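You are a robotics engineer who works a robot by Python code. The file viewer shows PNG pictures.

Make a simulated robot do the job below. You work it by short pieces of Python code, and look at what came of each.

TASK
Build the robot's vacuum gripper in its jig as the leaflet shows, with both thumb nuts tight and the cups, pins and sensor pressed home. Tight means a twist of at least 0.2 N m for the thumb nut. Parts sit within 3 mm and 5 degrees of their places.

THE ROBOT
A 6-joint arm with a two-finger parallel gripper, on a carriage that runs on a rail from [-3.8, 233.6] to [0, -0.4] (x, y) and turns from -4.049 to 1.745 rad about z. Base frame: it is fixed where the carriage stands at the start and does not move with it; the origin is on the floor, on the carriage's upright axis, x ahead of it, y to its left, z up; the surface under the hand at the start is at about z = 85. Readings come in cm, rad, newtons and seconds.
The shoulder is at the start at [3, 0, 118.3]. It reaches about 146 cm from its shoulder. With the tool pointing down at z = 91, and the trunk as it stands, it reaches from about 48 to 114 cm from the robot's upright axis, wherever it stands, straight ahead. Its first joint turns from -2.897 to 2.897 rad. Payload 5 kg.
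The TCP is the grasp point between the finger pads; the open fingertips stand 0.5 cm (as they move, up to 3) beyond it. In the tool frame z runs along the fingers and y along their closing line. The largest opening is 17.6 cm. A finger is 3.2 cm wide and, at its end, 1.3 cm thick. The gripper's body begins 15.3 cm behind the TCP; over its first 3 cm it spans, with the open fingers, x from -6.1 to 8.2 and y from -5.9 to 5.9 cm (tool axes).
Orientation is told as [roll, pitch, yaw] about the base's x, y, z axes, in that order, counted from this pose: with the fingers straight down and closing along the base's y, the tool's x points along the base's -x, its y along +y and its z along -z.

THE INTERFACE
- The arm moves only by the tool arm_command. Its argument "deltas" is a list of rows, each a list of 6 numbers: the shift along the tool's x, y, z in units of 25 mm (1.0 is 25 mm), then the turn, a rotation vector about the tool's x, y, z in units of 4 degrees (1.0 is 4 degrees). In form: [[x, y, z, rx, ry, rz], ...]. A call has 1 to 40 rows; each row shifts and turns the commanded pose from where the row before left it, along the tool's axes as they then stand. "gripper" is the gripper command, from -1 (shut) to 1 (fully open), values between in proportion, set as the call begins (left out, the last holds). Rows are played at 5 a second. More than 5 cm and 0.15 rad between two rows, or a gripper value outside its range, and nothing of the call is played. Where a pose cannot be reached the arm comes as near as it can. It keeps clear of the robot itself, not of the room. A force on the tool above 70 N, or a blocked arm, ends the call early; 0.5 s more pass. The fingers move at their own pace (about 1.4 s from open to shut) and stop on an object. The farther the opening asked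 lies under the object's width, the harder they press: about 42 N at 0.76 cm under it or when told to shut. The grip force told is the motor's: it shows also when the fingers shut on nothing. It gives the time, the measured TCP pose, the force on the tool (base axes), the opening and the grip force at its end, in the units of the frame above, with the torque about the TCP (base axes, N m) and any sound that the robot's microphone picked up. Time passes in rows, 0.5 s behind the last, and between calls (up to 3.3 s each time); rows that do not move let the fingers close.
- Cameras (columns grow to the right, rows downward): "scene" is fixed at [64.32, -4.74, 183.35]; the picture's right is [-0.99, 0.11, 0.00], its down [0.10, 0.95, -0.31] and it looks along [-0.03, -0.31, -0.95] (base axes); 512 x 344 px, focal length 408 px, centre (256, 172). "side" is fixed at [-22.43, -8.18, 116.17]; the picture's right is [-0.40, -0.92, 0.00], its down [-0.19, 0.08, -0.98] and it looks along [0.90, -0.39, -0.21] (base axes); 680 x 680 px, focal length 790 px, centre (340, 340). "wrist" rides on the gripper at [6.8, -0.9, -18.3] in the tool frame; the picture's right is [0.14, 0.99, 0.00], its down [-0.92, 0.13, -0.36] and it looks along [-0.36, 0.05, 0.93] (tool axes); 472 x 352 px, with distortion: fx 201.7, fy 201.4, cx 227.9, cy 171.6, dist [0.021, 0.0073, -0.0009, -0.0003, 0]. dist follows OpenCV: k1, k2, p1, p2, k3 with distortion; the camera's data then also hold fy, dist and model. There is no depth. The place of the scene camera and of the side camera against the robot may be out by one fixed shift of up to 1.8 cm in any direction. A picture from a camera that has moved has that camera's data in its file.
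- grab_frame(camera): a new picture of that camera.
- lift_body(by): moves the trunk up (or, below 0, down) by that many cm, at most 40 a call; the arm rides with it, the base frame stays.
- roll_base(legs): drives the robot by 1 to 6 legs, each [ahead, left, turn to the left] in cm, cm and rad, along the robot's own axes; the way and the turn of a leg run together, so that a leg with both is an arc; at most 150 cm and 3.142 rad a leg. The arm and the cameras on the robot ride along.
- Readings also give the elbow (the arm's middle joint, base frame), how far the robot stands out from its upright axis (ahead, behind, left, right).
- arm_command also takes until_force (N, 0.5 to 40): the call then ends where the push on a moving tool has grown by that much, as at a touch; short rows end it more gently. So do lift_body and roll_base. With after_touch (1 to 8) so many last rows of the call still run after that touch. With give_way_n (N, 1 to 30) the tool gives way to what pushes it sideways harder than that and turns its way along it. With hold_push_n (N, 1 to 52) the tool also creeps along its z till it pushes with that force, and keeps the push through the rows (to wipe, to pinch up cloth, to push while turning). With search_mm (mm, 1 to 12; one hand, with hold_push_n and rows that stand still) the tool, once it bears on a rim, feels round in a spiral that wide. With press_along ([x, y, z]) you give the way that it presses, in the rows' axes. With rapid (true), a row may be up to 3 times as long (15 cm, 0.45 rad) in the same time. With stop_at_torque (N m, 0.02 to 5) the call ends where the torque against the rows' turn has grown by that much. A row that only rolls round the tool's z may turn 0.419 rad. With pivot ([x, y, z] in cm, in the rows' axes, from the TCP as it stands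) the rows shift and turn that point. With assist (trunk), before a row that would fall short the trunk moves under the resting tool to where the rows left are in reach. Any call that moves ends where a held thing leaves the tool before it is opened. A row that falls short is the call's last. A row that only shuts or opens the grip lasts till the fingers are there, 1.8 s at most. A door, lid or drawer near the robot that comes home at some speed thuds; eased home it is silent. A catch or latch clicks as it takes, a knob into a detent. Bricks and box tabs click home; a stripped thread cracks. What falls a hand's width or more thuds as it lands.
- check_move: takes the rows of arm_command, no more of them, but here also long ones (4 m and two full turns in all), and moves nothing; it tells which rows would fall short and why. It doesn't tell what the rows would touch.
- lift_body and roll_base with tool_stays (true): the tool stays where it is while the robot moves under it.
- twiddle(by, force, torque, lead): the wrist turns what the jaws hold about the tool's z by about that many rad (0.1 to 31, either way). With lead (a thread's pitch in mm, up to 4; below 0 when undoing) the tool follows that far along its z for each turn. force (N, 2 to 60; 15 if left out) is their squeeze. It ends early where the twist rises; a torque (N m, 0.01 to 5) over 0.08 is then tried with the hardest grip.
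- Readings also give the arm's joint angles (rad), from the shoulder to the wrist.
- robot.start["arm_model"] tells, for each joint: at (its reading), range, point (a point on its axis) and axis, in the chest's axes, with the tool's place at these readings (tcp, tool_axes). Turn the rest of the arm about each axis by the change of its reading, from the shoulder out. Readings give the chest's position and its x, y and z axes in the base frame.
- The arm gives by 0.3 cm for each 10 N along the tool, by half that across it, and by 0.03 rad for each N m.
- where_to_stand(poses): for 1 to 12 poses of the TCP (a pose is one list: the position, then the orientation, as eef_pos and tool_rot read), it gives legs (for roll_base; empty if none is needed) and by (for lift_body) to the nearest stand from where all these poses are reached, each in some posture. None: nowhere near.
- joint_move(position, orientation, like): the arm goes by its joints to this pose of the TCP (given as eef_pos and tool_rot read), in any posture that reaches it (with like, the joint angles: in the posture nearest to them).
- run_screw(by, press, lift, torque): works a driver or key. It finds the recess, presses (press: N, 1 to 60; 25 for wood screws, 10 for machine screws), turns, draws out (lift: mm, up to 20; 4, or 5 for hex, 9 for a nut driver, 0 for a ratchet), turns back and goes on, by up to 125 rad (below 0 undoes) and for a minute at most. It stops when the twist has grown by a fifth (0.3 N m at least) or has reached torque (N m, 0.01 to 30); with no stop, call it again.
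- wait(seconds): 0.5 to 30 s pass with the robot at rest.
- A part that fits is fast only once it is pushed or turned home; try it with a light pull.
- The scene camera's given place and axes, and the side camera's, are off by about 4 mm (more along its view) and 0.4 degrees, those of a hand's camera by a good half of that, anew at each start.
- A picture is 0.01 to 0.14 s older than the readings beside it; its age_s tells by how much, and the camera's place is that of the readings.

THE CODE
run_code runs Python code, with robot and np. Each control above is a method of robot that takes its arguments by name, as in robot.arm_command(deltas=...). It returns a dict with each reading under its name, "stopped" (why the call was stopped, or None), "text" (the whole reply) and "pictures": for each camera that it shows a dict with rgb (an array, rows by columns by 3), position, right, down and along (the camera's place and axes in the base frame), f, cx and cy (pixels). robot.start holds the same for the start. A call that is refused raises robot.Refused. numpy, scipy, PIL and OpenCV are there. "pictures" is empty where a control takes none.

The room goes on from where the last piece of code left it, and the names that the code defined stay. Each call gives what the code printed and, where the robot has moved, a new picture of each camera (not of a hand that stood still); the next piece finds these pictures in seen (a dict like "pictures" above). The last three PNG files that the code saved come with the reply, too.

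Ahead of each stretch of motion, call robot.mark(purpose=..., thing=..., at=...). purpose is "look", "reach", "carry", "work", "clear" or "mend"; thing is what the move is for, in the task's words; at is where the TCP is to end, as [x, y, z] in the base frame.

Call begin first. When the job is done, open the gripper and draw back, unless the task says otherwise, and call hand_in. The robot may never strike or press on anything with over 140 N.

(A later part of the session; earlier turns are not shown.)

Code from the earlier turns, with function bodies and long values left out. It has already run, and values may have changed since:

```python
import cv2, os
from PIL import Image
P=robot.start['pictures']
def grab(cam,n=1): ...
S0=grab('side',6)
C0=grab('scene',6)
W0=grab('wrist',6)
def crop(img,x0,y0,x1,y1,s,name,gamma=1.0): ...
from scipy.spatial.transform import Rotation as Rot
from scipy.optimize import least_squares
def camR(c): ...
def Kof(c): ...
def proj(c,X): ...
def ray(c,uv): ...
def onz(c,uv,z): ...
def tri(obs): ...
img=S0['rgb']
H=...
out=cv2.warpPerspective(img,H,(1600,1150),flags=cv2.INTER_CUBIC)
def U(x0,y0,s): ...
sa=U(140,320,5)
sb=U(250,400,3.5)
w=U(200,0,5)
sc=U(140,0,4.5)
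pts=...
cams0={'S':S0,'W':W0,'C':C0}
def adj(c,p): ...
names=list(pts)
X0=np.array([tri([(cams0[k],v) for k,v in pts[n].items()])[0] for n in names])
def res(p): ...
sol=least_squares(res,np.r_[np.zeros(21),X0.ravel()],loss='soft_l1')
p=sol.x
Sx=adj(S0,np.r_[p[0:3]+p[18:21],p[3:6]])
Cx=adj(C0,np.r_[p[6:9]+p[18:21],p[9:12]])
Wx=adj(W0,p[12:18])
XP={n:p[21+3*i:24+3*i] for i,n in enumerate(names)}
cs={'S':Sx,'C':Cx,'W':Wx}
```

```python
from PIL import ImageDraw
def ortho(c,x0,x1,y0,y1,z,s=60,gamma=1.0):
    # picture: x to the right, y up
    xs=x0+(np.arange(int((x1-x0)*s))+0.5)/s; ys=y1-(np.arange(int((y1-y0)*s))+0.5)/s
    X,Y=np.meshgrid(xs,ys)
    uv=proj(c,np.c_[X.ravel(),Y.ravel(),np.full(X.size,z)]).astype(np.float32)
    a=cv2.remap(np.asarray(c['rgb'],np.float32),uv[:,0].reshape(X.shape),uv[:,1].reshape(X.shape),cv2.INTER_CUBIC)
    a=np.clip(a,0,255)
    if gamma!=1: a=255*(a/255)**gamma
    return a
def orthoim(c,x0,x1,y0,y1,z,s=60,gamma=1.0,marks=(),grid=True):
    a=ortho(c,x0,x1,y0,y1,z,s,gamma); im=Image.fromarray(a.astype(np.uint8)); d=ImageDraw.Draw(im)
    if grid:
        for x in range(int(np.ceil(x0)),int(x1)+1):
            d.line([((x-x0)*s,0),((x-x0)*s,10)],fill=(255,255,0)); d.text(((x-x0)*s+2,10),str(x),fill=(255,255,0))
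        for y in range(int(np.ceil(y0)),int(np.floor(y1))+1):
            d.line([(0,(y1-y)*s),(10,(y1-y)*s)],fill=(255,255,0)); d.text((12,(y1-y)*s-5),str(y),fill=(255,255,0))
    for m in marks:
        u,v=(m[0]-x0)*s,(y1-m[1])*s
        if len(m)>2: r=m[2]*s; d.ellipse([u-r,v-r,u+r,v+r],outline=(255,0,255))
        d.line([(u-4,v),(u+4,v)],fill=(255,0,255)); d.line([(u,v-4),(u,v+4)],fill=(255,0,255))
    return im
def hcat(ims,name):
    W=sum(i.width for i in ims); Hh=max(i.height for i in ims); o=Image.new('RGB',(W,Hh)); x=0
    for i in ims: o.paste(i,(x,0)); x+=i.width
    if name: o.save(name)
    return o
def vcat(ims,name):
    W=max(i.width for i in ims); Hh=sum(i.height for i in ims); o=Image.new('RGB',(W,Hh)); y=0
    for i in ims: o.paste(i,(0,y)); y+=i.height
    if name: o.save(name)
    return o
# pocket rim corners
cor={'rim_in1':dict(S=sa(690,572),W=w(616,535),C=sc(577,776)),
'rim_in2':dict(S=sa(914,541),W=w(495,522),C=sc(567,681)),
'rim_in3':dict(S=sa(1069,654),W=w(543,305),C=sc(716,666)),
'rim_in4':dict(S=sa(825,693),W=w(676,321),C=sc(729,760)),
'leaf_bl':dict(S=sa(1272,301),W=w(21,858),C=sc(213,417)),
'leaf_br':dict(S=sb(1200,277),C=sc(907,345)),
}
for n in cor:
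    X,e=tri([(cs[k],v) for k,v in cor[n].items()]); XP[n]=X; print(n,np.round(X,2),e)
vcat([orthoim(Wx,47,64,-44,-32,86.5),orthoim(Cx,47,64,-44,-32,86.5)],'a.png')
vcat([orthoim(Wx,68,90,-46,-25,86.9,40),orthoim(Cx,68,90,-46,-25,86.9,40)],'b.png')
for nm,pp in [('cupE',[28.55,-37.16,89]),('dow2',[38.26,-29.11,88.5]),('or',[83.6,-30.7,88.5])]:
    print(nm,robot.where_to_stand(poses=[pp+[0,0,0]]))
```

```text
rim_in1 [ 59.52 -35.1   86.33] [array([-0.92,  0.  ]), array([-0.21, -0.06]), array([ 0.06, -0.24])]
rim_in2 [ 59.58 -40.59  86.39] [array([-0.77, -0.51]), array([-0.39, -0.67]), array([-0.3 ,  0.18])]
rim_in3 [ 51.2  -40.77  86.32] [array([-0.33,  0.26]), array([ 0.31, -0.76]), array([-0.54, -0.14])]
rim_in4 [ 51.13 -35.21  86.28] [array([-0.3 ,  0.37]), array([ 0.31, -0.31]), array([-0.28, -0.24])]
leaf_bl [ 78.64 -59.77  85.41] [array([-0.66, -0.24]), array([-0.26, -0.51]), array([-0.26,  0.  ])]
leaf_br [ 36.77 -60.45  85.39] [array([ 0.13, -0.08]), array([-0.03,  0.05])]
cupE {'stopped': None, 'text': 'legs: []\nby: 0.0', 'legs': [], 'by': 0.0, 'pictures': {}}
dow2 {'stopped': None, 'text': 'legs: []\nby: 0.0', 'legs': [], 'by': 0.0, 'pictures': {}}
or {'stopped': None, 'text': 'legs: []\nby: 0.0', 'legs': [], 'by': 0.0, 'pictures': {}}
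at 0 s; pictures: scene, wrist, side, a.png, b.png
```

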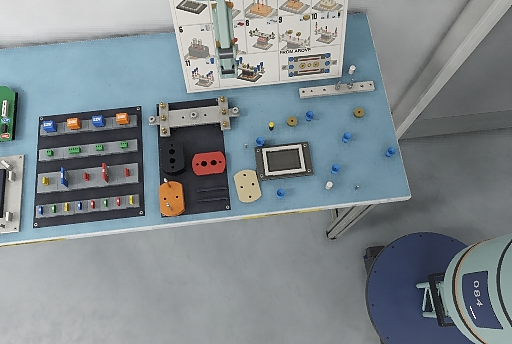

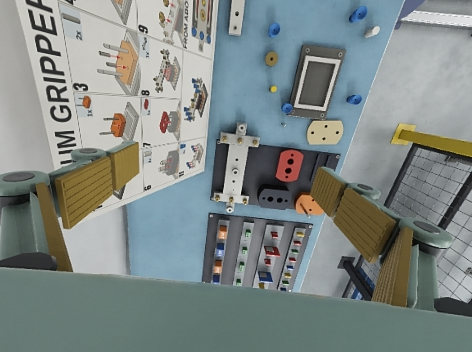

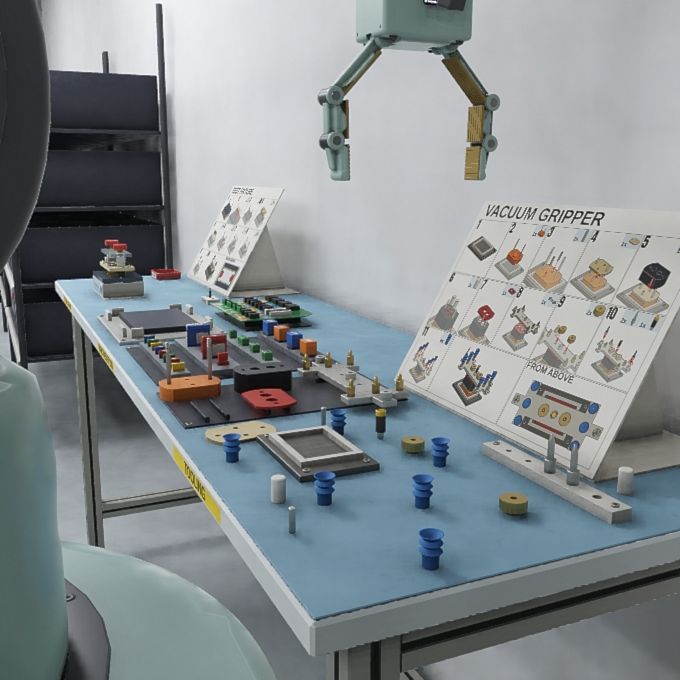

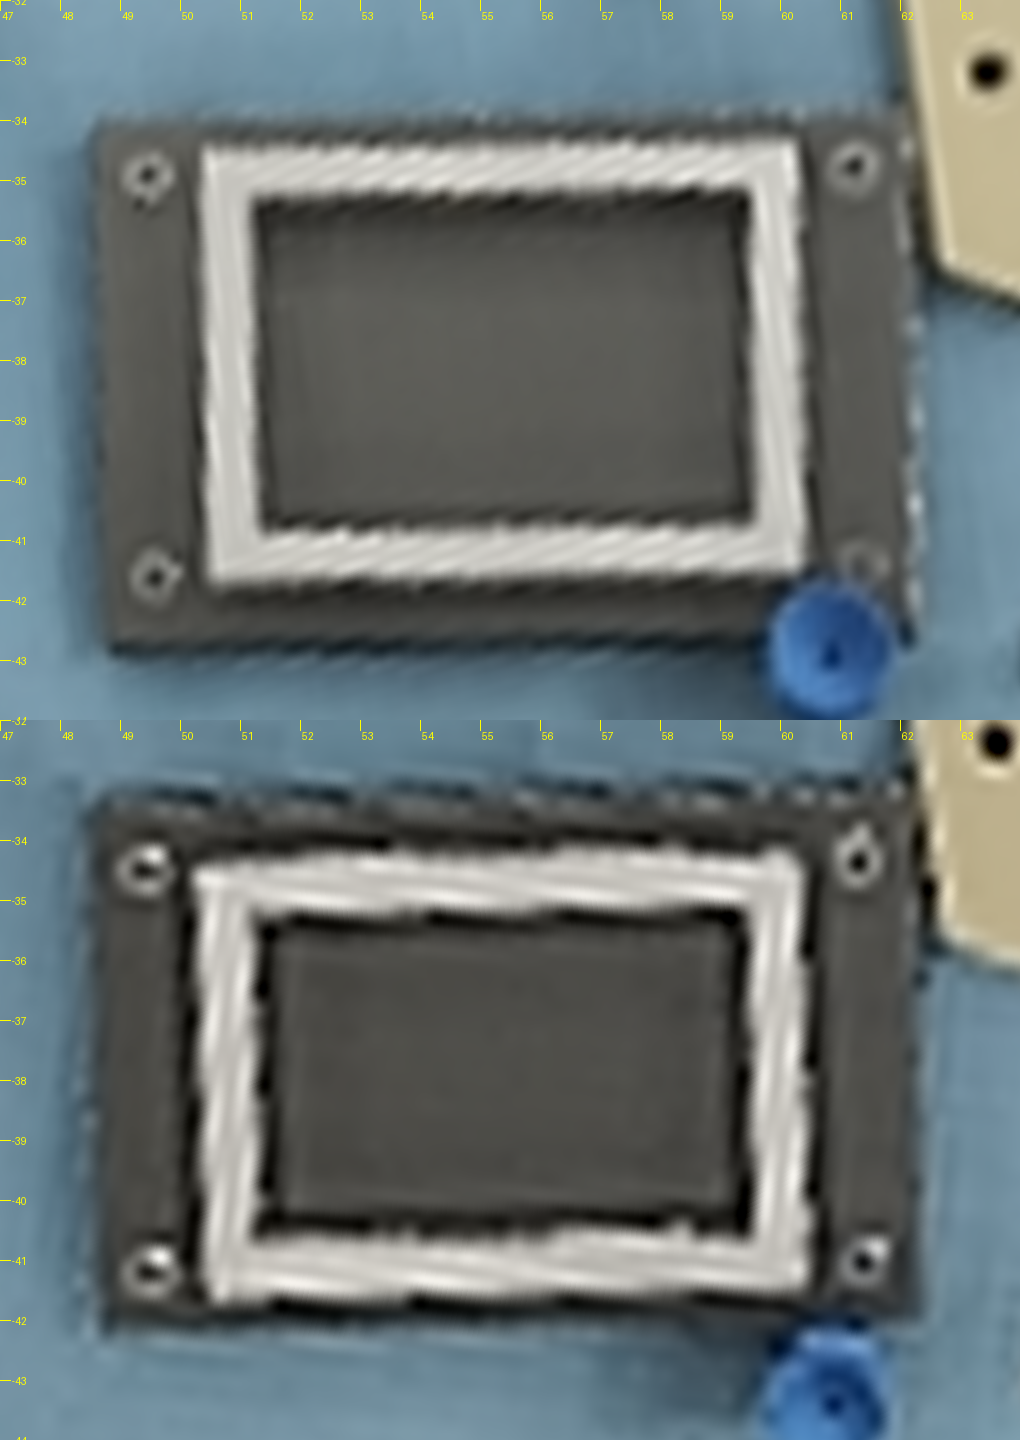

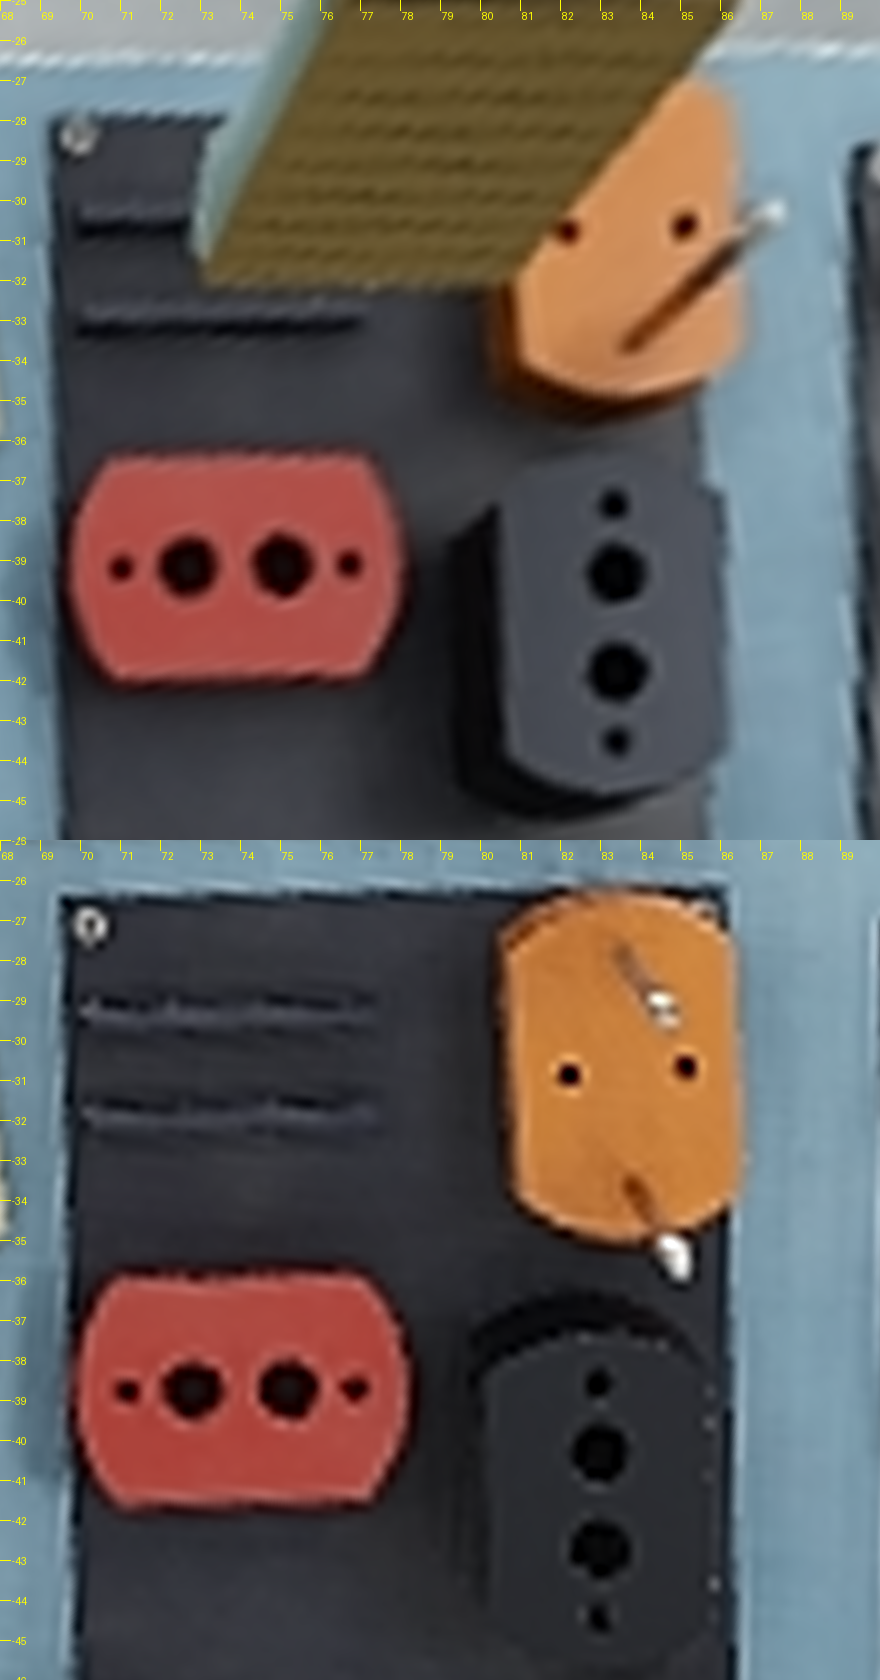

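```python
R0=np.diag([-1.,1,-1])
def Rof(rpy): return Rot.from_euler('xyz',rpy).as_matrix()@R0
def Ryaw(deg): return Rof([0,0,np.radians(deg)])
ST={'r':robot.start}; LOG=[]
def cur():
    r=ST['r']; return np.array(r['eef_pos'],float),Rof(r['tool_rot'])
def yawnow(): return np.degrees(ST['r']['tool_rot'][2])
def show(r):
    keys=['time','eef_pos','tool_rot','wrist_force','ft_torque','finger_gap','gripper_force']
    print(' | '.join(f"{k}:{r.get(k)}" for k in keys),'| stopped:',r['stopped'])
    known=set(keys)|{'stopped','text','pictures','joint angles','elbow','trunk travel left (down, up)','robot x, y, heading','stands out','chest position','chest axes'}
    ex={k:v for k,v in r.items() if k not in known}
    if ex: print('   ',ex)
def keep(r):
    ST['r']=r; LOG.append({k:v for k,v in r.items() if k!='pictures'}); show(r); return r
def g_of(gap): return float(np.clip(gap/17.6*2-1,-1,1))
def rows_of(poses,start=None):
    p,R=start if start is not None else cur(); rows=[]
    for q,Q in poses:
        rows.append(list(R.T@(q-p)/2.5)+list(np.degrees(Rot.from_matrix(R.T@Q).as_rotvec())/4)); p,R=q,Q
    return [[float(x) for x in r] for r in rows]
def path(wps,v=20.,w=35.,blend=4.,acc=0.6,vend=None):
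    """wps: list of (x,y,z,yaw_deg); rounded corners, eased speed; returns poses at 5 Hz"""
    p,R=cur(); rpy=ST['r']['tool_rot']
    y0=np.degrees(rpy[2]); y0+=360*round((ST.get('yaw',y0)-y0)/360)
    W=[np.r_[p,y0]]+[np.array(x,float) for x in wps]
    pts_=[W[0]]
    for i in range(1,len(W)-1):
        a,b,c=W[i-1],W[i],W[i+1]
        la=np.linalg.norm((b-a)[:3]); lc=np.linalg.norm((c-b)[:3])
        fa=min(blend/max(la,1e-6),0.5 if i>1 else 0.7); fc=min(blend/max(lc,1e-6),0.5 if i<len(W)-2 else 0.7)
        s,e=b+(a-b)*fa,b+(c-b)*fc
        for t in np.linspace(0,1,15): pts_.append((1-t)**2*s+2*t*(1-t)*b+t*t*e)
    pts_.append(W[-1]); Q=np.array(pts_)
    d=np.diff(Q,axis=0); tau=np.maximum(np.linalg.norm(d[:,:3],axis=1)/v,np.abs(d[:,3])/w)+1e-9
    cum=np.r_[0,np.cumsum(tau)]; T0=cum[-1]
    ta=min(acc,max(np.sqrt(T0*acc),0.2)); T=max(T0+ta,2*ta); n=max(int(np.ceil(T/0.2)),2)
    tt=np.linspace(0,1,2001); fr=min(ta/T,0.5)
    vel=np.minimum(1,np.minimum(tt/fr,(1-tt)/fr)); vel=0.5-0.5*np.cos(np.pi*vel) if False else vel
    S=np.r_[0,np.cumsum((vel[1:]+vel[:-1])/2)]; S/=S[-1]
    out=[]; E=R@Ryaw(y0).T; ev=Rot.from_matrix(E).as_rotvec()
    for k in range(1,n+1):
        s=np.interp(k/n,tt,S); q=np.array([np.interp(s*T0,cum,Q[:,j]) for j in range(4)])
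        out.append((q[:3],Rot.from_rotvec(ev*(1-s)).as_matrix()@Ryaw(q[3])))
    ST['yaw_next']=W[-1][3]
    return out
def go(wps,gap=None,check=True,still=0,**kw):
    pk={k:kw.pop(k) for k in list(kw) if k in('v','w','blend','acc')}
    rows=rows_of(path(wps,**pk))+[[0.]*6]*still
    assert len(rows)<=40,len(rows)
    if check:
        c=robot.check_move(deltas=rows)
        ST['chk']=c
        if 'short' in c['text'] and 'no row' not in c['text'].lower() and 'none' not in c['text'].lower():
            print('CHECK',c['text']); raise RuntimeError('unreachable')
    if gap is not None: kw['gripper']=g_of(gap)
    r=robot.arm_command(deltas=rows,**kw); ST['yaw']=ST['yaw_next']
    return keep(r)
VIEWS={}
def view(name,cams=('wrist','side'),n=4):
    d={c:grab(c,n) for c in cams}; d['pose']=cur(); d['gap']=ST['r']['finger_gap']; VIEWS[name]=d; return d
VIEWS['v0']={'wrist':W0,'side':S0,'scene':C0,'pose':cur(),'gap':17.63}
wp=[(83.6,-30.75,103,-80),(83.6,-30.75,96,-87.3)]
rows=rows_of(path(wp)); print(len(rows)); c=robot.check_move(deltas=rows); print(c)
```

```text
16
{'stopped': None, 'text': 'every row is in reach', 'every row is in reach': '', 'pictures': {}}
at 0 s; pictures: scene, wrist, side
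```

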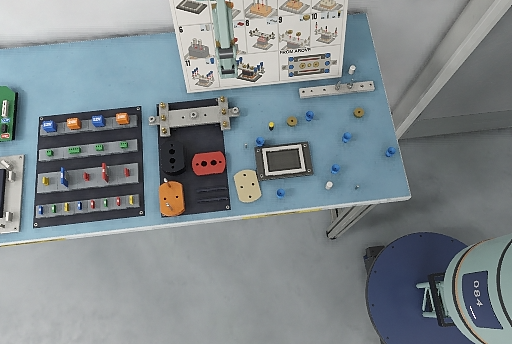

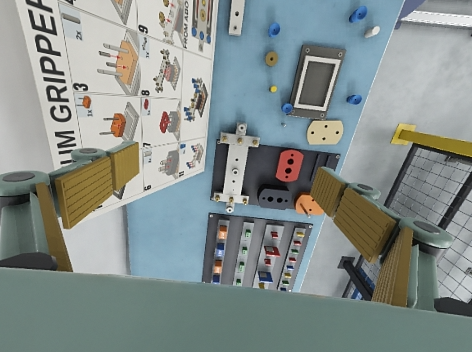

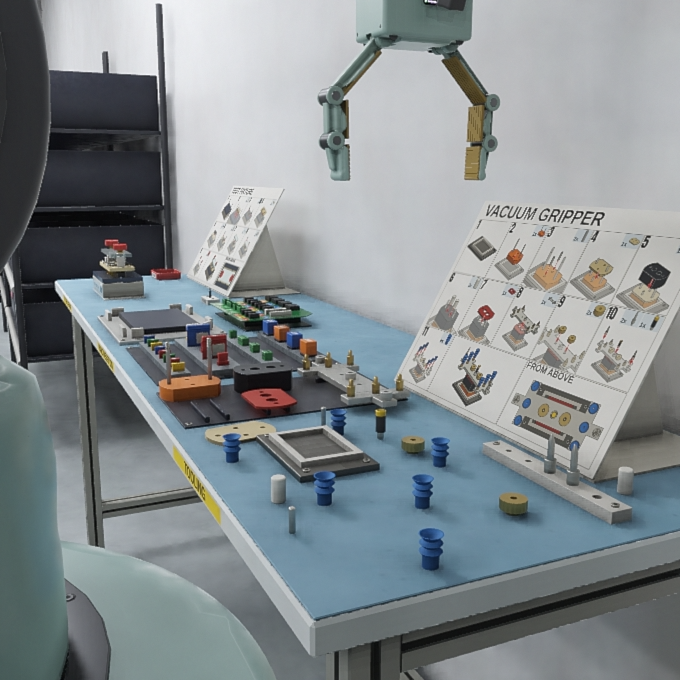

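```python
def go(wps,gap=None,check=True,still=0,**kw):
    pk={k:kw.pop(k) for k in list(kw) if k in('v','w','blend','acc')}
    rows=rows_of(path(wps,**pk))+[[0.]*6]*still
    assert len(rows)<=40,len(rows)
    if check:
        c=robot.check_move(deltas=rows)
        if 'every row is in reach' not in c['text']:
            print('CHECK',c['text']); raise RuntimeError('unreachable')
    if gap is not None: kw['gripper']=g_of(gap)
    r=robot.arm_command(deltas=rows,**kw); ST['yaw']=ST['yaw_next']
    return keep(r)
robot.mark(purpose='reach',thing='orange base plate with studs',at=[83.6,-30.75,89.0])
r=go([(83.6,-30.75,102,-84),(83.6,-30.75,96,-87.3)],gap=7.6,blend=6)
v=view('v1',('wrist','side','scene'))
print({k:x for k,x in v['wrist'].items() if k!='rgb'})
crop(v['wrist']['rgb'],0,0,472,352,3,'a.png')
crop(v['side']['rgb'],120,200,320,440,5,'b.png')
```

```text
time:3.9 | eef_pos:[83.43, -30.75, 95.93] | tool_rot:[-0.002, 0.0, -1.526] | wrist_force:[0.3, -0.1, -0.8] | ft_torque:[-0.03, -0.01, 0.0] | finger_gap:7.57 | gripper_force:0.1 | stopped: None
    {"joints allow a turn about the tool's z of": [1.745, -4.189]}
{'position': array([ 82.38, -23.93, 114.26]), 'right': array([ 0.9834,  0.1814, -0.0017]), 'down': array([ 0.1697, -0.9168,  0.3614]), 'along': array([ 0.0641, -0.3557, -0.9324]), 'f': 201.7, 'cx': 227.9, 'cy': 171.6, 'fy': 201.4, 'dist': array([ 0.021 ,  0.0073, -0.0009, -0.0003,  0.    ]), 'model': 'radial', 'age_s': 0.029}
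at 4 s; pictures: scene, wrist, side, a.png, b.png
```

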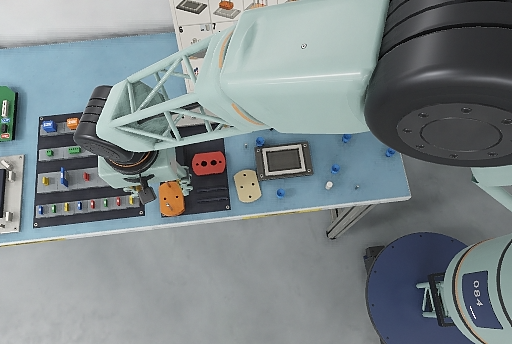

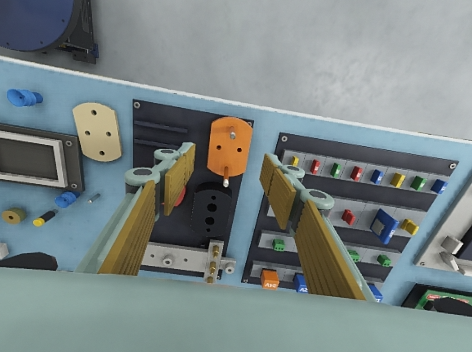

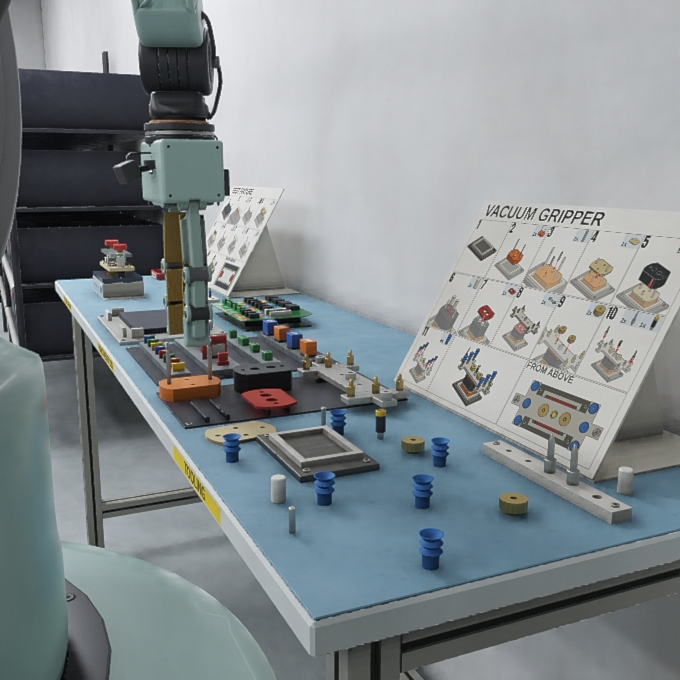

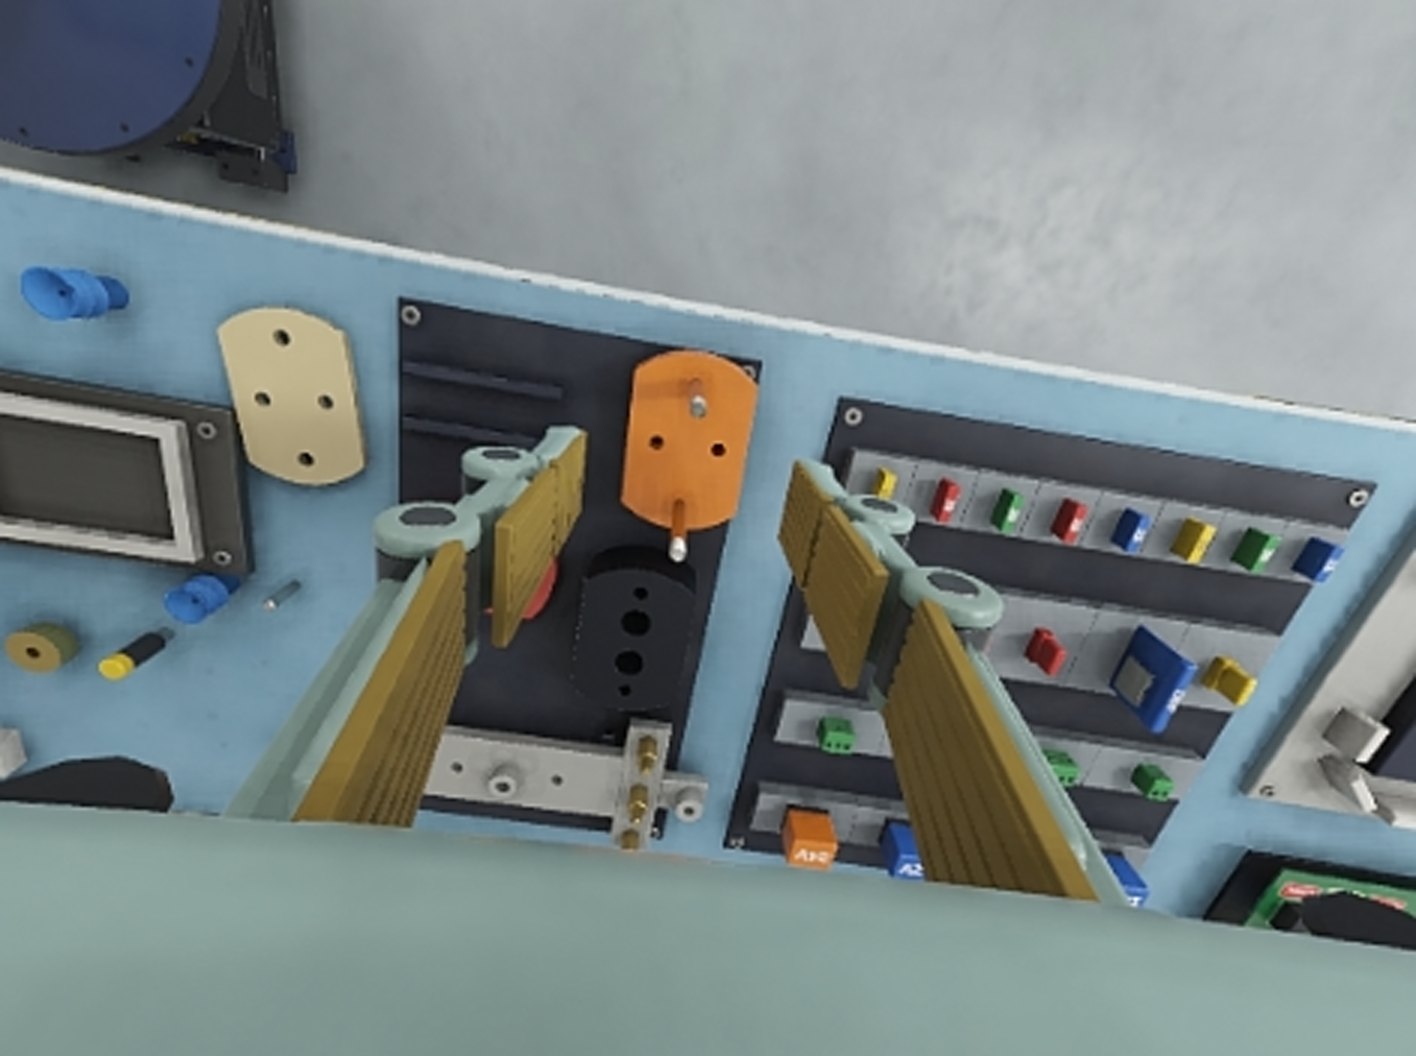

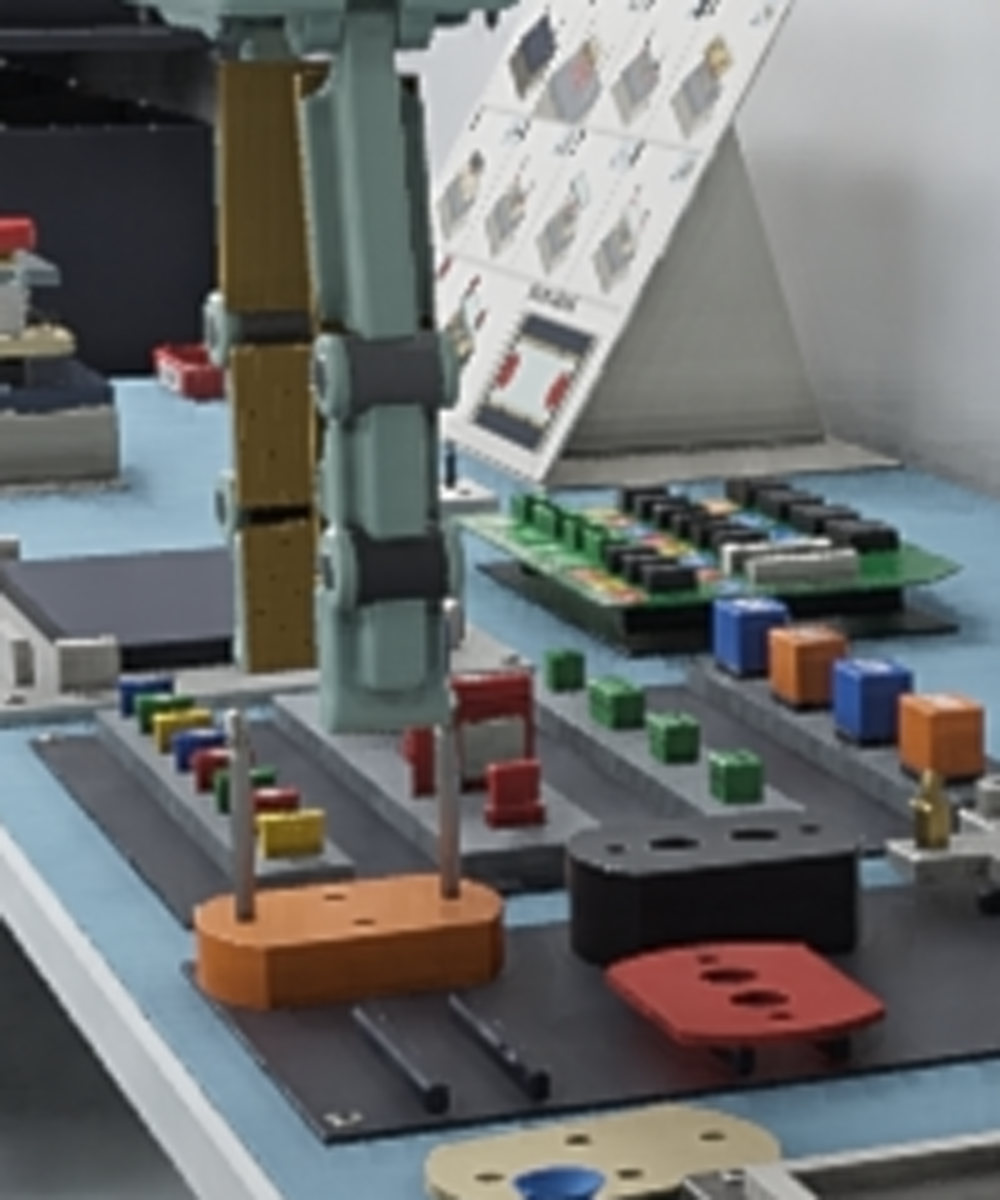

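```python
from scipy.ndimage import gaussian_filter, map_coordinates
def gray(a): return a[...,:3].mean(-1) if a.ndim==3 else a
def patch(c,X,half,s=40):
    return ortho(c,X[0]-half,X[0]+half+1e-6,X[1]-half,X[1]+half+1e-6,X[2],s)
def findhole(c,X,r,ro=None,srch=0.45,sign=-1,chan=None,s=40):
    """centre of a dark(sign -1)/bright disc radius r lying at height X[2]; returns (xy z), pixel, score"""
    ro=ro or r+0.25
    half=np.ceil((ro+srch)*s)/s
    A=patch(c,X,half,s); G=(A.mean(-1) if chan is None else chan(A)).astype(np.float32)
    n=int(np.ceil(ro*s)); yy,xx=np.mgrid[-n:n+1,-n:n+1]; rr=np.hypot(xx,yy)/s
    T=np.clip((r-rr)/0.08+0.5,0,1).astype(np.float32); M=(rr<=ro).astype(np.float32)
    T=(T-(T*M).sum()/M.sum())*M*sign
    num=cv2.matchTemplate(G,T,cv2.TM_CCORR)
    m1=cv2.matchTemplate(G,M,cv2.TM_CCORR); m2=cv2.matchTemplate(G*G,M,cv2.TM_CCORR)
    ncc=num/np.sqrt(np.maximum(m2-m1*m1/M.sum(),1e-3)*(T*T).sum())
    i,j=np.unravel_index(np.argmax(ncc),ncc.shape)
    if i in(0,ncc.shape[0]-1) or j in(0,ncc.shape[1]-1): return None,None,0
    di=0.5*(ncc[i-1,j]-ncc[i+1,j])/(ncc[i-1,j]-2*ncc[i,j]+ncc[i+1,j]); dj=0.5*(ncc[i,j-1]-ncc[i,j+1])/(ncc[i,j-1]-2*ncc[i,j]+ncc[i,j+1])
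    Y=np.array([X[0]-half+(j+dj+n+0.5)/s,X[1]+half-(i+di+n+0.5)/s,X[2]])
    return Y,proj(c,Y)[0],float(ncc[i,j])
# features: name -> (radius, outer radius)
FE={}
for n in['cream_h1','cream_h2','cream_d1','cream_d2','red_h1','red_h2','blk_h1','blk_h2','fr_h1','fr_h2','nut1','nut2','or_d1','or_d2']: FE[n]=(0.29,0.6)
for n in['red_b1','red_b2','blk_b1','blk_b2']: FE[n]=(0.72,1.0)
for n in['fr_c','fr_p1','fr_p2']: FE[n]=(0.27,0.55)
for n in['strip_h1','strip_h5']: FE[n]=(0.3,0.6)
SCREW=['jig_s1','jig_s2','jig_s3','jig_s4','mat_s1','mat2_s1','mat2_s2','strip_s1','strip_s2']
XP['jig_s4']=XP['jig_s3']+XP['jig_s2']-XP['jig_s1']
HE=np.zeros(6)   # hand-eye correction in camera axes
def wcam(c,he=None,dp=None):
    he=HE if he is None else he
    Rc=camR(c); U_,_,V_=np.linalg.svd(Rc); Rc=U_@V_
    d=adj(dict(c,right=Rc[0],down=Rc[1],along=Rc[2]),np.r_[Rc.T@he[:3],Rc.T@he[3:6]])
    return adj(d,dp) if dp is not None else d
HE=np.r_[camR(W0)@p[12:15],camR(W0)@p[15:18]]
w1=wcam(VIEWS['v1']['wrist'])
XP['mat2_s1']=onz(w1,U(0,0,3)(852,415),85.34)[0]; XP['mat2_s2']=onz(w1,U(0,0,3)(1357,496),85.34)[0]
def screwfind(c,X,srch=0.45):
    s=40; ro=0.62; half=np.ceil((ro+srch)*s)/s
    G=patch(c,X,half,s).mean(-1).astype(np.float32)
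    n=int(np.ceil(ro*s)); yy,xx=np.mgrid[-n:n+1,-n:n+1]; rr=np.hypot(xx,yy)/s
    T=np.exp(-((rr-0.3)/0.12)**2).astype(np.float32); M=(rr<=ro).astype(np.float32)
    T=(T-(T*M).sum()/M.sum())*M
    num=cv2.matchTemplate(G,T,cv2.TM_CCORR); m1=cv2.matchTemplate(G,M,cv2.TM_CCORR); m2=cv2.matchTemplate(G*G,M,cv2.TM_CCORR)
    ncc=num/np.sqrt(np.maximum(m2-m1*m1/M.sum(),1e-3)*(T*T).sum())
    i,j=np.unravel_index(np.argmax(ncc),ncc.shape)
    if i in(0,ncc.shape[0]-1) or j in(0,ncc.shape[1]-1): return None,None,0
    di=0.5*(ncc[i-1,j]-ncc[i+1,j])/(ncc[i-1,j]-2*ncc[i,j]+ncc[i+1,j]); dj=0.5*(ncc[i,j-1]-ncc[i,j+1])/(ncc[i,j-1]-2*ncc[i,j]+ncc[i,j+1])
    Y=np.array([X[0]-half+(j+dj+n+0.5)/s,X[1]+half-(i+di+n+0.5)/s,X[2]])
    return Y,proj(c,Y)[0],float(ncc[i,j])
def detect(c,names,thr=0.75,verbose=True):
    o={}
    for n in names:
        X=XP[n]; uv=proj(c,X)[0]; Hh,Ww=c['rgb'].shape[:2]
        if not(8<uv[0]<Ww-8 and 8<uv[1]<Hh-8): continue
        if n in FE: Y,q,s_=findhole(c,X,*FE[n]); t=thr
        elif n.startswith('strip_s'): Y,q,s_=findhole(c,X,0.2,0.45); t=thr
        else: Y,q,s_=screwfind(c,X); t=0.6
        if Y is not None and s_>t:
            o[n]=q
            if verbose: print('  ',n,np.round(Y-X,2)[:2],round(s_,2))
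    return o
ALLF=list(FE)+SCREW
OBS={}
print('v0');OBS['v0']=detect(wcam(W0),ALLF); print('v1'); OBS['v1']=detect(w1,ALLF)
```

```text
v0
   cream_h1 [ 0.02 -0.01] 0.91
   cream_h2 [0.01 0.05] 0.91
   cream_d1 [0.03 0.03] 0.91
   cream_d2 [-0.02  0.02] 0.93
   red_h1 [0.   0.02] 0.91
   red_h2 [-0.02 -0.02] 0.92
   blk_h1 [ 0.02 -0.01] 0.9
   blk_h2 [-0.02 -0.01] 0.89
   fr_h1 [ 0.   -0.03] 0.91
   fr_h2 [-0.03 -0.02] 0.93
   nut1 [0.06 0.  ] 0.94
   or_d1 [-0.01  0.02] 0.9
   red_b1 [ 0.02 -0.01] 0.93
   red_b2 [ 0.02 -0.04] 0.94
   blk_b1 [0.03 0.03] 0.95
   blk_b2 [0.01 0.02] 0.94
   fr_c [0.04 0.03] 0.82
   fr_p1 [0.02 0.  ] 0.91
   fr_p2 [ 0.01 -0.  ] 0.92
   strip_h1 [0.03 0.03] 0.9
   jig_s1 [0.02 0.05] 0.89
   jig_s2 [0.   0.01] 0.86
   jig_s3 [-0.01 -0.01] 0.84
   jig_s4 [-0.01 -0.01] 0.67
   mat_s1 [-0.02  0.  ] 0.69
   mat2_s1 [-0.02  0.1 ] 0.7
   strip_s1 [-0.02  0.02] 0.88
v1
   cream_h1 [ 0.11 -0.09] 0.91
   cream_h2 [ 0.11 -0.09] 0.92
   cream_d1 [ 0.13 -0.08] 0.93
   cream_d2 [ 0.08 -0.07] 0.91
   blk_h1 [ 0.08 -0.1 ] 0.93
   blk_h2 [ 0.03 -0.07] 0.93
   fr_h1 [ 0.07 -0.05] 0.92
   fr_h2 [ 0.03 -0.08] 0.92
   nut1 [ 0.12 -0.02] 0.95
   or_d1 [ 0.04 -0.08] 0.96
   or_d2 [ 0.06 -0.1 ] 0.94
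   blk_b1 [ 0.05 -0.06] 0.96
   blk_b2 [ 0.03 -0.08] 0.97
   fr_c [ 0.05 -0.11] 0.82
   fr_p1 [-0.   -0.09] 0.93
   jig_s3 [ 0.01 -0.18] 0.94
   jig_s4 [ 0.01 -0.16] 0.86
   mat_s1 [ 0.05 -0.12] 0.93
   mat2_s1 [ 0.06 -0.04] 0.97
   mat2_s2 [ 0.12 -0.07] 0.83
at 4 s; pictures: none, as the robot has not moved
```

```python
FIX={n:{k:v for k,v in pts[n].items() if k!='W'} for n in pts}
WMAN={'v0':{n:pts[n]['W'] for n in pts if 'W' in pts[n] and n not in OBS['v0']}}
CAL={'S':np.r_[p[0:3]+p[18:21],p[3:6]],'C':np.r_[p[6:9]+p[18:21],p[9:12]]}
DP={}
from scipy.sparse import lil_matrix
def bundle(verbose=True,sp=0.03,sr=0.0012):
    global HE,Sx,Cx
    vs=list(OBS); names=sorted(set(FIX)|{n for v in vs for n in OBS[v]})
    cnt={n:len(FIX.get(n,{}))+sum(n in OBS[v] or n in WMAN.get(v,{}) for v in vs) for n in names}
    names=[n for n in names if cnt[n]>=2]; ix={n:i for i,n in enumerate(names)}
    o=18+6*len(vs)
    x0=np.r_[HE,CAL['S'],CAL['C'],np.concatenate([DP.get(v,np.zeros(6)) for v in vs]),np.concatenate([XP[n] for n in names])]
    groups=[]
    for k in'SC':
        nn=[n for n in names if k in FIX.get(n,{})]; groups.append((k,nn,np.array([FIX[n][k] for n in nn]),np.full(len(nn),0.3)))
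    for v in vs:
        a=[n for n in OBS[v] if n in ix]; b=[n for n in WMAN.get(v,{}) if n in ix]
        if a+b: groups.append((v,a+b,np.array([OBS[v][n] for n in a]+[WMAN[v][n] for n in b]),np.r_[np.full(len(a),0.15),np.full(len(b),0.4)]))
    def cam(x,k):
        if k=='S': return adj(S0,x[6:12])
        if k=='C': return adj(C0,x[12:18])
        i=vs.index(k); c=VIEWS[k]['wrist']; d=x[18+6*i:24+6*i].copy()
        d[:3]+=np.cross(d[3:],np.asarray(c['position'])-VIEWS[k]['pose'][0])*0
        return wcam(c,x[:6],d)
    def f(x):
        X=x[o:].reshape(-1,3); r=[]
        for k,nn,uv,sg in groups: r.append(((proj(cam(x,k),X[[ix[n] for n in nn]])-uv)/sg[:,None]).ravel())
        r+=[x[:3]/0.25,x[3:6]/0.005,x[6:9]/1.2,x[9:12]/0.007,(x[12:15]-x[6:9])/0.55,x[15:18]/0.007]
        r.append((x[18:o].reshape(-1,6)/np.r_[[sp]*3,[sr]*3]).ravel())
        return np.concatenate(r)
    m=len(f(x0)); J=lil_matrix((m,len(x0)),dtype=int); row=0
    for k,nn,uv,sg in groups:
        cols=list(range(6,12)) if k=='S' else list(range(12,18)) if k=='C' else list(range(6))+list(range(18+6*vs.index(k),24+6*vs.index(k)))
        for n in nn:
            for c_ in cols+list(range(o+3*ix[n],o+3*ix[n]+3)): J[row,c_]=1; J[row+1,c_]=1
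            row+=2
    for i in range(o): J[row+i,i]=1
    for i in range(3): J[row+12+i,6+i]=1
    x=x0.copy()
    from scipy.optimize._numdiff import approx_derivative, group_columns
    gc=group_columns(J)
    for it in range(8):
        r=f(x); A=approx_derivative(f,x,method='2-point',abs_step=1e-6,sparsity=(J,gc)).toarray()
        wt=np.ones(m); wt[:row]=1/np.sqrt(np.sqrt(1+(r[:row]/1.5)**2))
        Aw=A*wt[:,None]; Hs=Aw.T@Aw; dx=-np.linalg.solve(Hs,Aw.T@(r*wt)); x+=dx
        if np.abs(dx).max()<1e-4: break
    r=f(x); sd=np.sqrt(np.diag(np.linalg.inv(Hs)))
    HE=x[:6].copy(); CAL['S']=x[6:12].copy(); CAL['C']=x[12:18].copy(); Sx=adj(S0,CAL['S']); Cx=adj(C0,CAL['C'])
    for i,v in enumerate(vs): DP[v]=x[18+6*i:24+6*i].copy()
    for n in names: XP[n]=x[o+3*ix[n]:o+3*ix[n]+3].copy()
    if verbose:
        print('rms',np.sqrt(np.mean(r[:row]**2)).round(2),'HE',HE.round(4),'+-',sd[:6].round(4))
        print('DP',{v:DP[v].round(4).tolist() for v in vs[-2:]})
def W(name): return wcam(VIEWS[name]['wrist'],None,DP.get(name))
def SC(name): return adj(VIEWS[name]['side'],CAL['S'])
def CC(name): return adj(VIEWS[name]['scene'],CAL['C'])
bundle()
for n in['or_d1','or_d2','or_t1','or_t2','jig_s1','jig_s2','jig_s3','jig_s4','mat_s1','cream_h1']: print(n,XP[n].round(2))
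def toolcam(name):
    c=wcam(VIEWS[name]['wrist']); p_,R=VIEWS[name]['pose']; d=dict(c)
    d['position']=R.T@(c['position']-p_)
    for k in('right','down','along'): d[k]=R.T@c[k]
    return d
tc=toolcam('v1'); print({k:np.round(tc[k],4) for k in('position','right','down','along')})
tc0=toolcam('v0'); print({k:np.round(tc0[k],4) for k in('position','right','down','along')})
crop(VIEWS['v1']['wrist']['rgb'],150,110,310,230,9,'a.png')
```

```text
rms 0.47 HE [-0.04   -0.0454 -0.054   0.002  -0.0015 -0.001 ] +- [0.1149 0.1414 0.2327 0.002  0.002  0.0028]
DP {'v0': [-0.0006, -0.0005, 0.0006, -0.0001, 0.0, -0.0004], 'v1': [-0.0002, 0.0002, -0.0001, 0.0001, -0.0, 0.0005]}
or_d1 [ 85.08 -30.76  86.84]
or_d2 [ 82.2  -30.92  86.83]
or_t1 [ 83.69 -33.72  92.71]
or_t2 [ 83.42 -27.91  92.69]
jig_s1 [ 49.27 -34.72  85.82]
jig_s2 [ 49.38 -41.51  85.84]
jig_s3 [ 61.21 -34.56  85.77]
jig_s4 [ 61.35 -41.32  85.8 ]
mat_s1 [ 70.28 -27.56  85.26]
cream_h1 [ 65.39 -35.36  85.26]
{'position': array([  6.916 ,  -0.8283, -18.3624]), 'right': array([0.1376, 0.9905, 0.0015]), 'down': array([-0.9241,  0.1289, -0.3598]), 'along': array([-0.3565,  0.0481,  0.933 ])}
{'position': array([  6.8392,  -0.8828, -18.3099]), 'right': array([1.368e-01, 9.906e-01, 9.000e-04]), 'down': array([-0.9245,  0.1279, -0.3591]), 'along': array([-0.3559,  0.0483,  0.9333])}
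at 4 s; pictures: a.png
```

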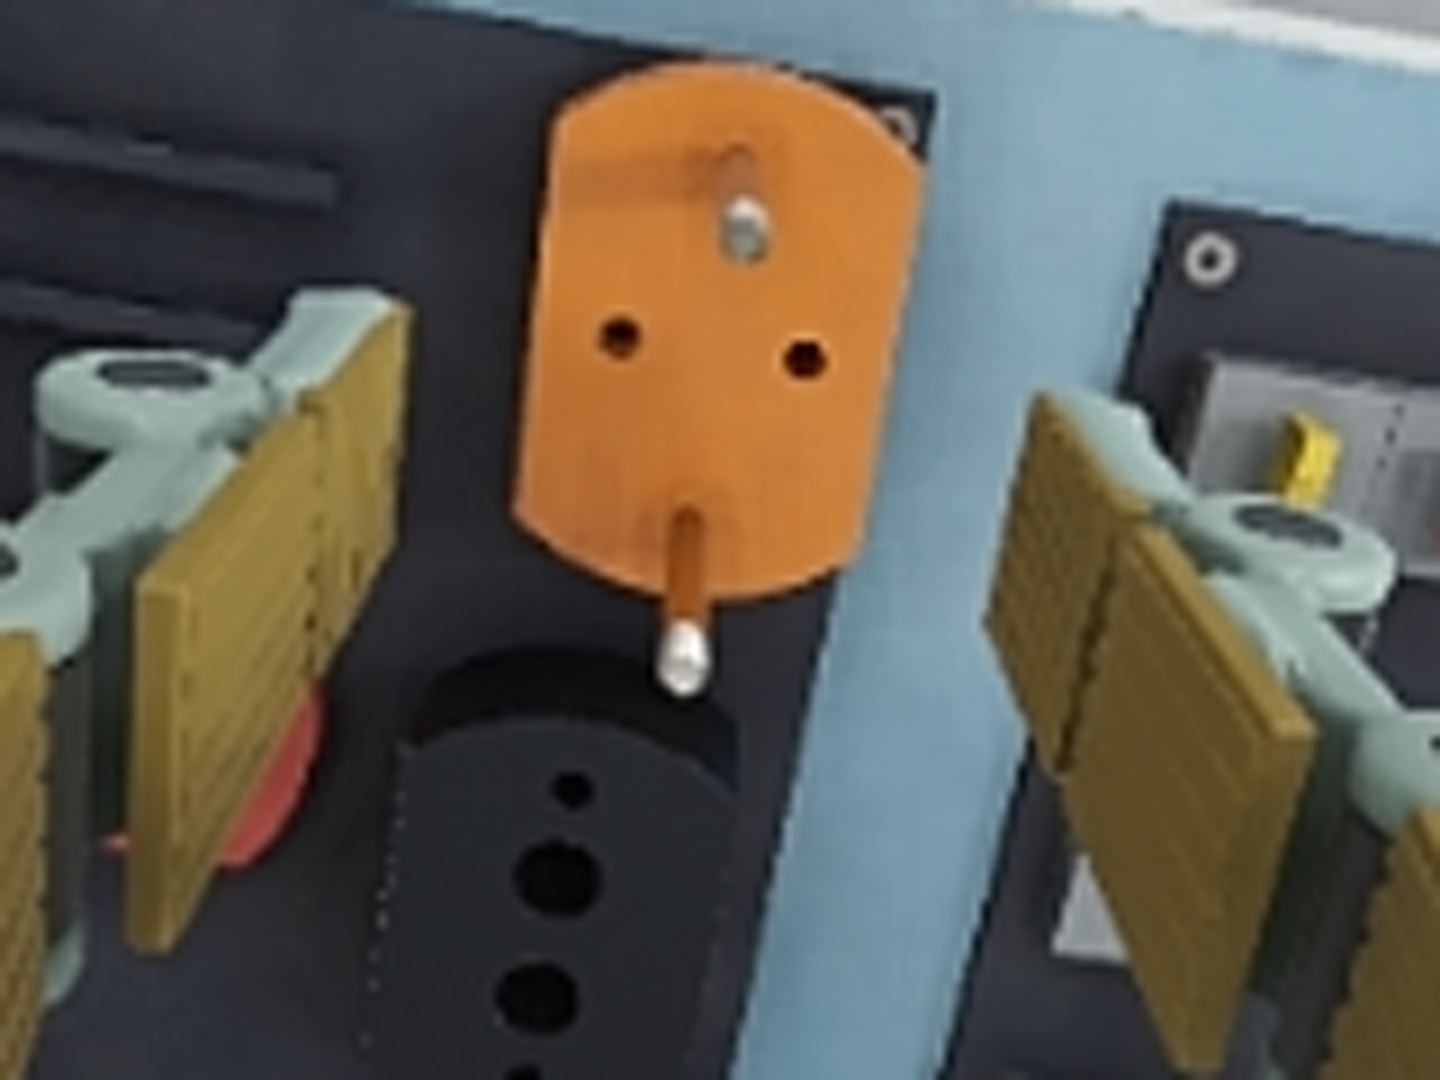

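```python
def onplane(c,uv,ax,val):
    d=ray(c,uv)[0]; p_=np.asarray(c['position']); return p_+d*(val-p_[ax])/d[ax]
u=U(150,110,9)
for q,y in[((411,310),-3.785),((395,590),-3.785),((1035,395),3.785),((983,622),3.785)]:
    print(q,onplane(tc,u(*q),1,y).round(2))
def toolcamS(name):
    c=SC(name); p_,R=VIEWS[name]['pose']; d=dict(c)
    d['position']=R.T@(c['position']-p_)
    for k in('right','down','along'): d[k]=R.T@c[k]
    return d
ts=toolcamS('v1'); u2=U(120,200,5)
print('side: far finger pad tip',onplane(ts,u2(247,671),1,3.785).round(2))
print('side: near finger outer tip',onplane(ts,u2(335,733),1,-5.05).round(2),onplane(ts,u2(447,723),1,-5.05).round(2))
print(tri([(tc,u(1035,395)),(ts,u2(247,671))]))
crop(S0['rgb'],305,20,510,195,6,'a.png')
crop(W0['rgb'],40,130,420,270,4,'b.png')
```

```text
(411, 310) [ 1.17 -3.78  4.02]
(395, 590) [-2.95 -3.78  4.72]
(1035, 395) [1.62 3.78 2.23]
(983, 622) [-1.39  3.78  2.43]
side: far finger pad tip [1.56 3.78 2.9 ]
side: near finger outer tip [ 1.5  -5.05  2.91] [-1.5  -5.05  2.92]
(array([1.48166431, 3.94728685, 2.92391303]), [array([ 0.13, -0.35]), array([ 0.31, -0.07])])
at 4 s; pictures: a.png, b.png
```

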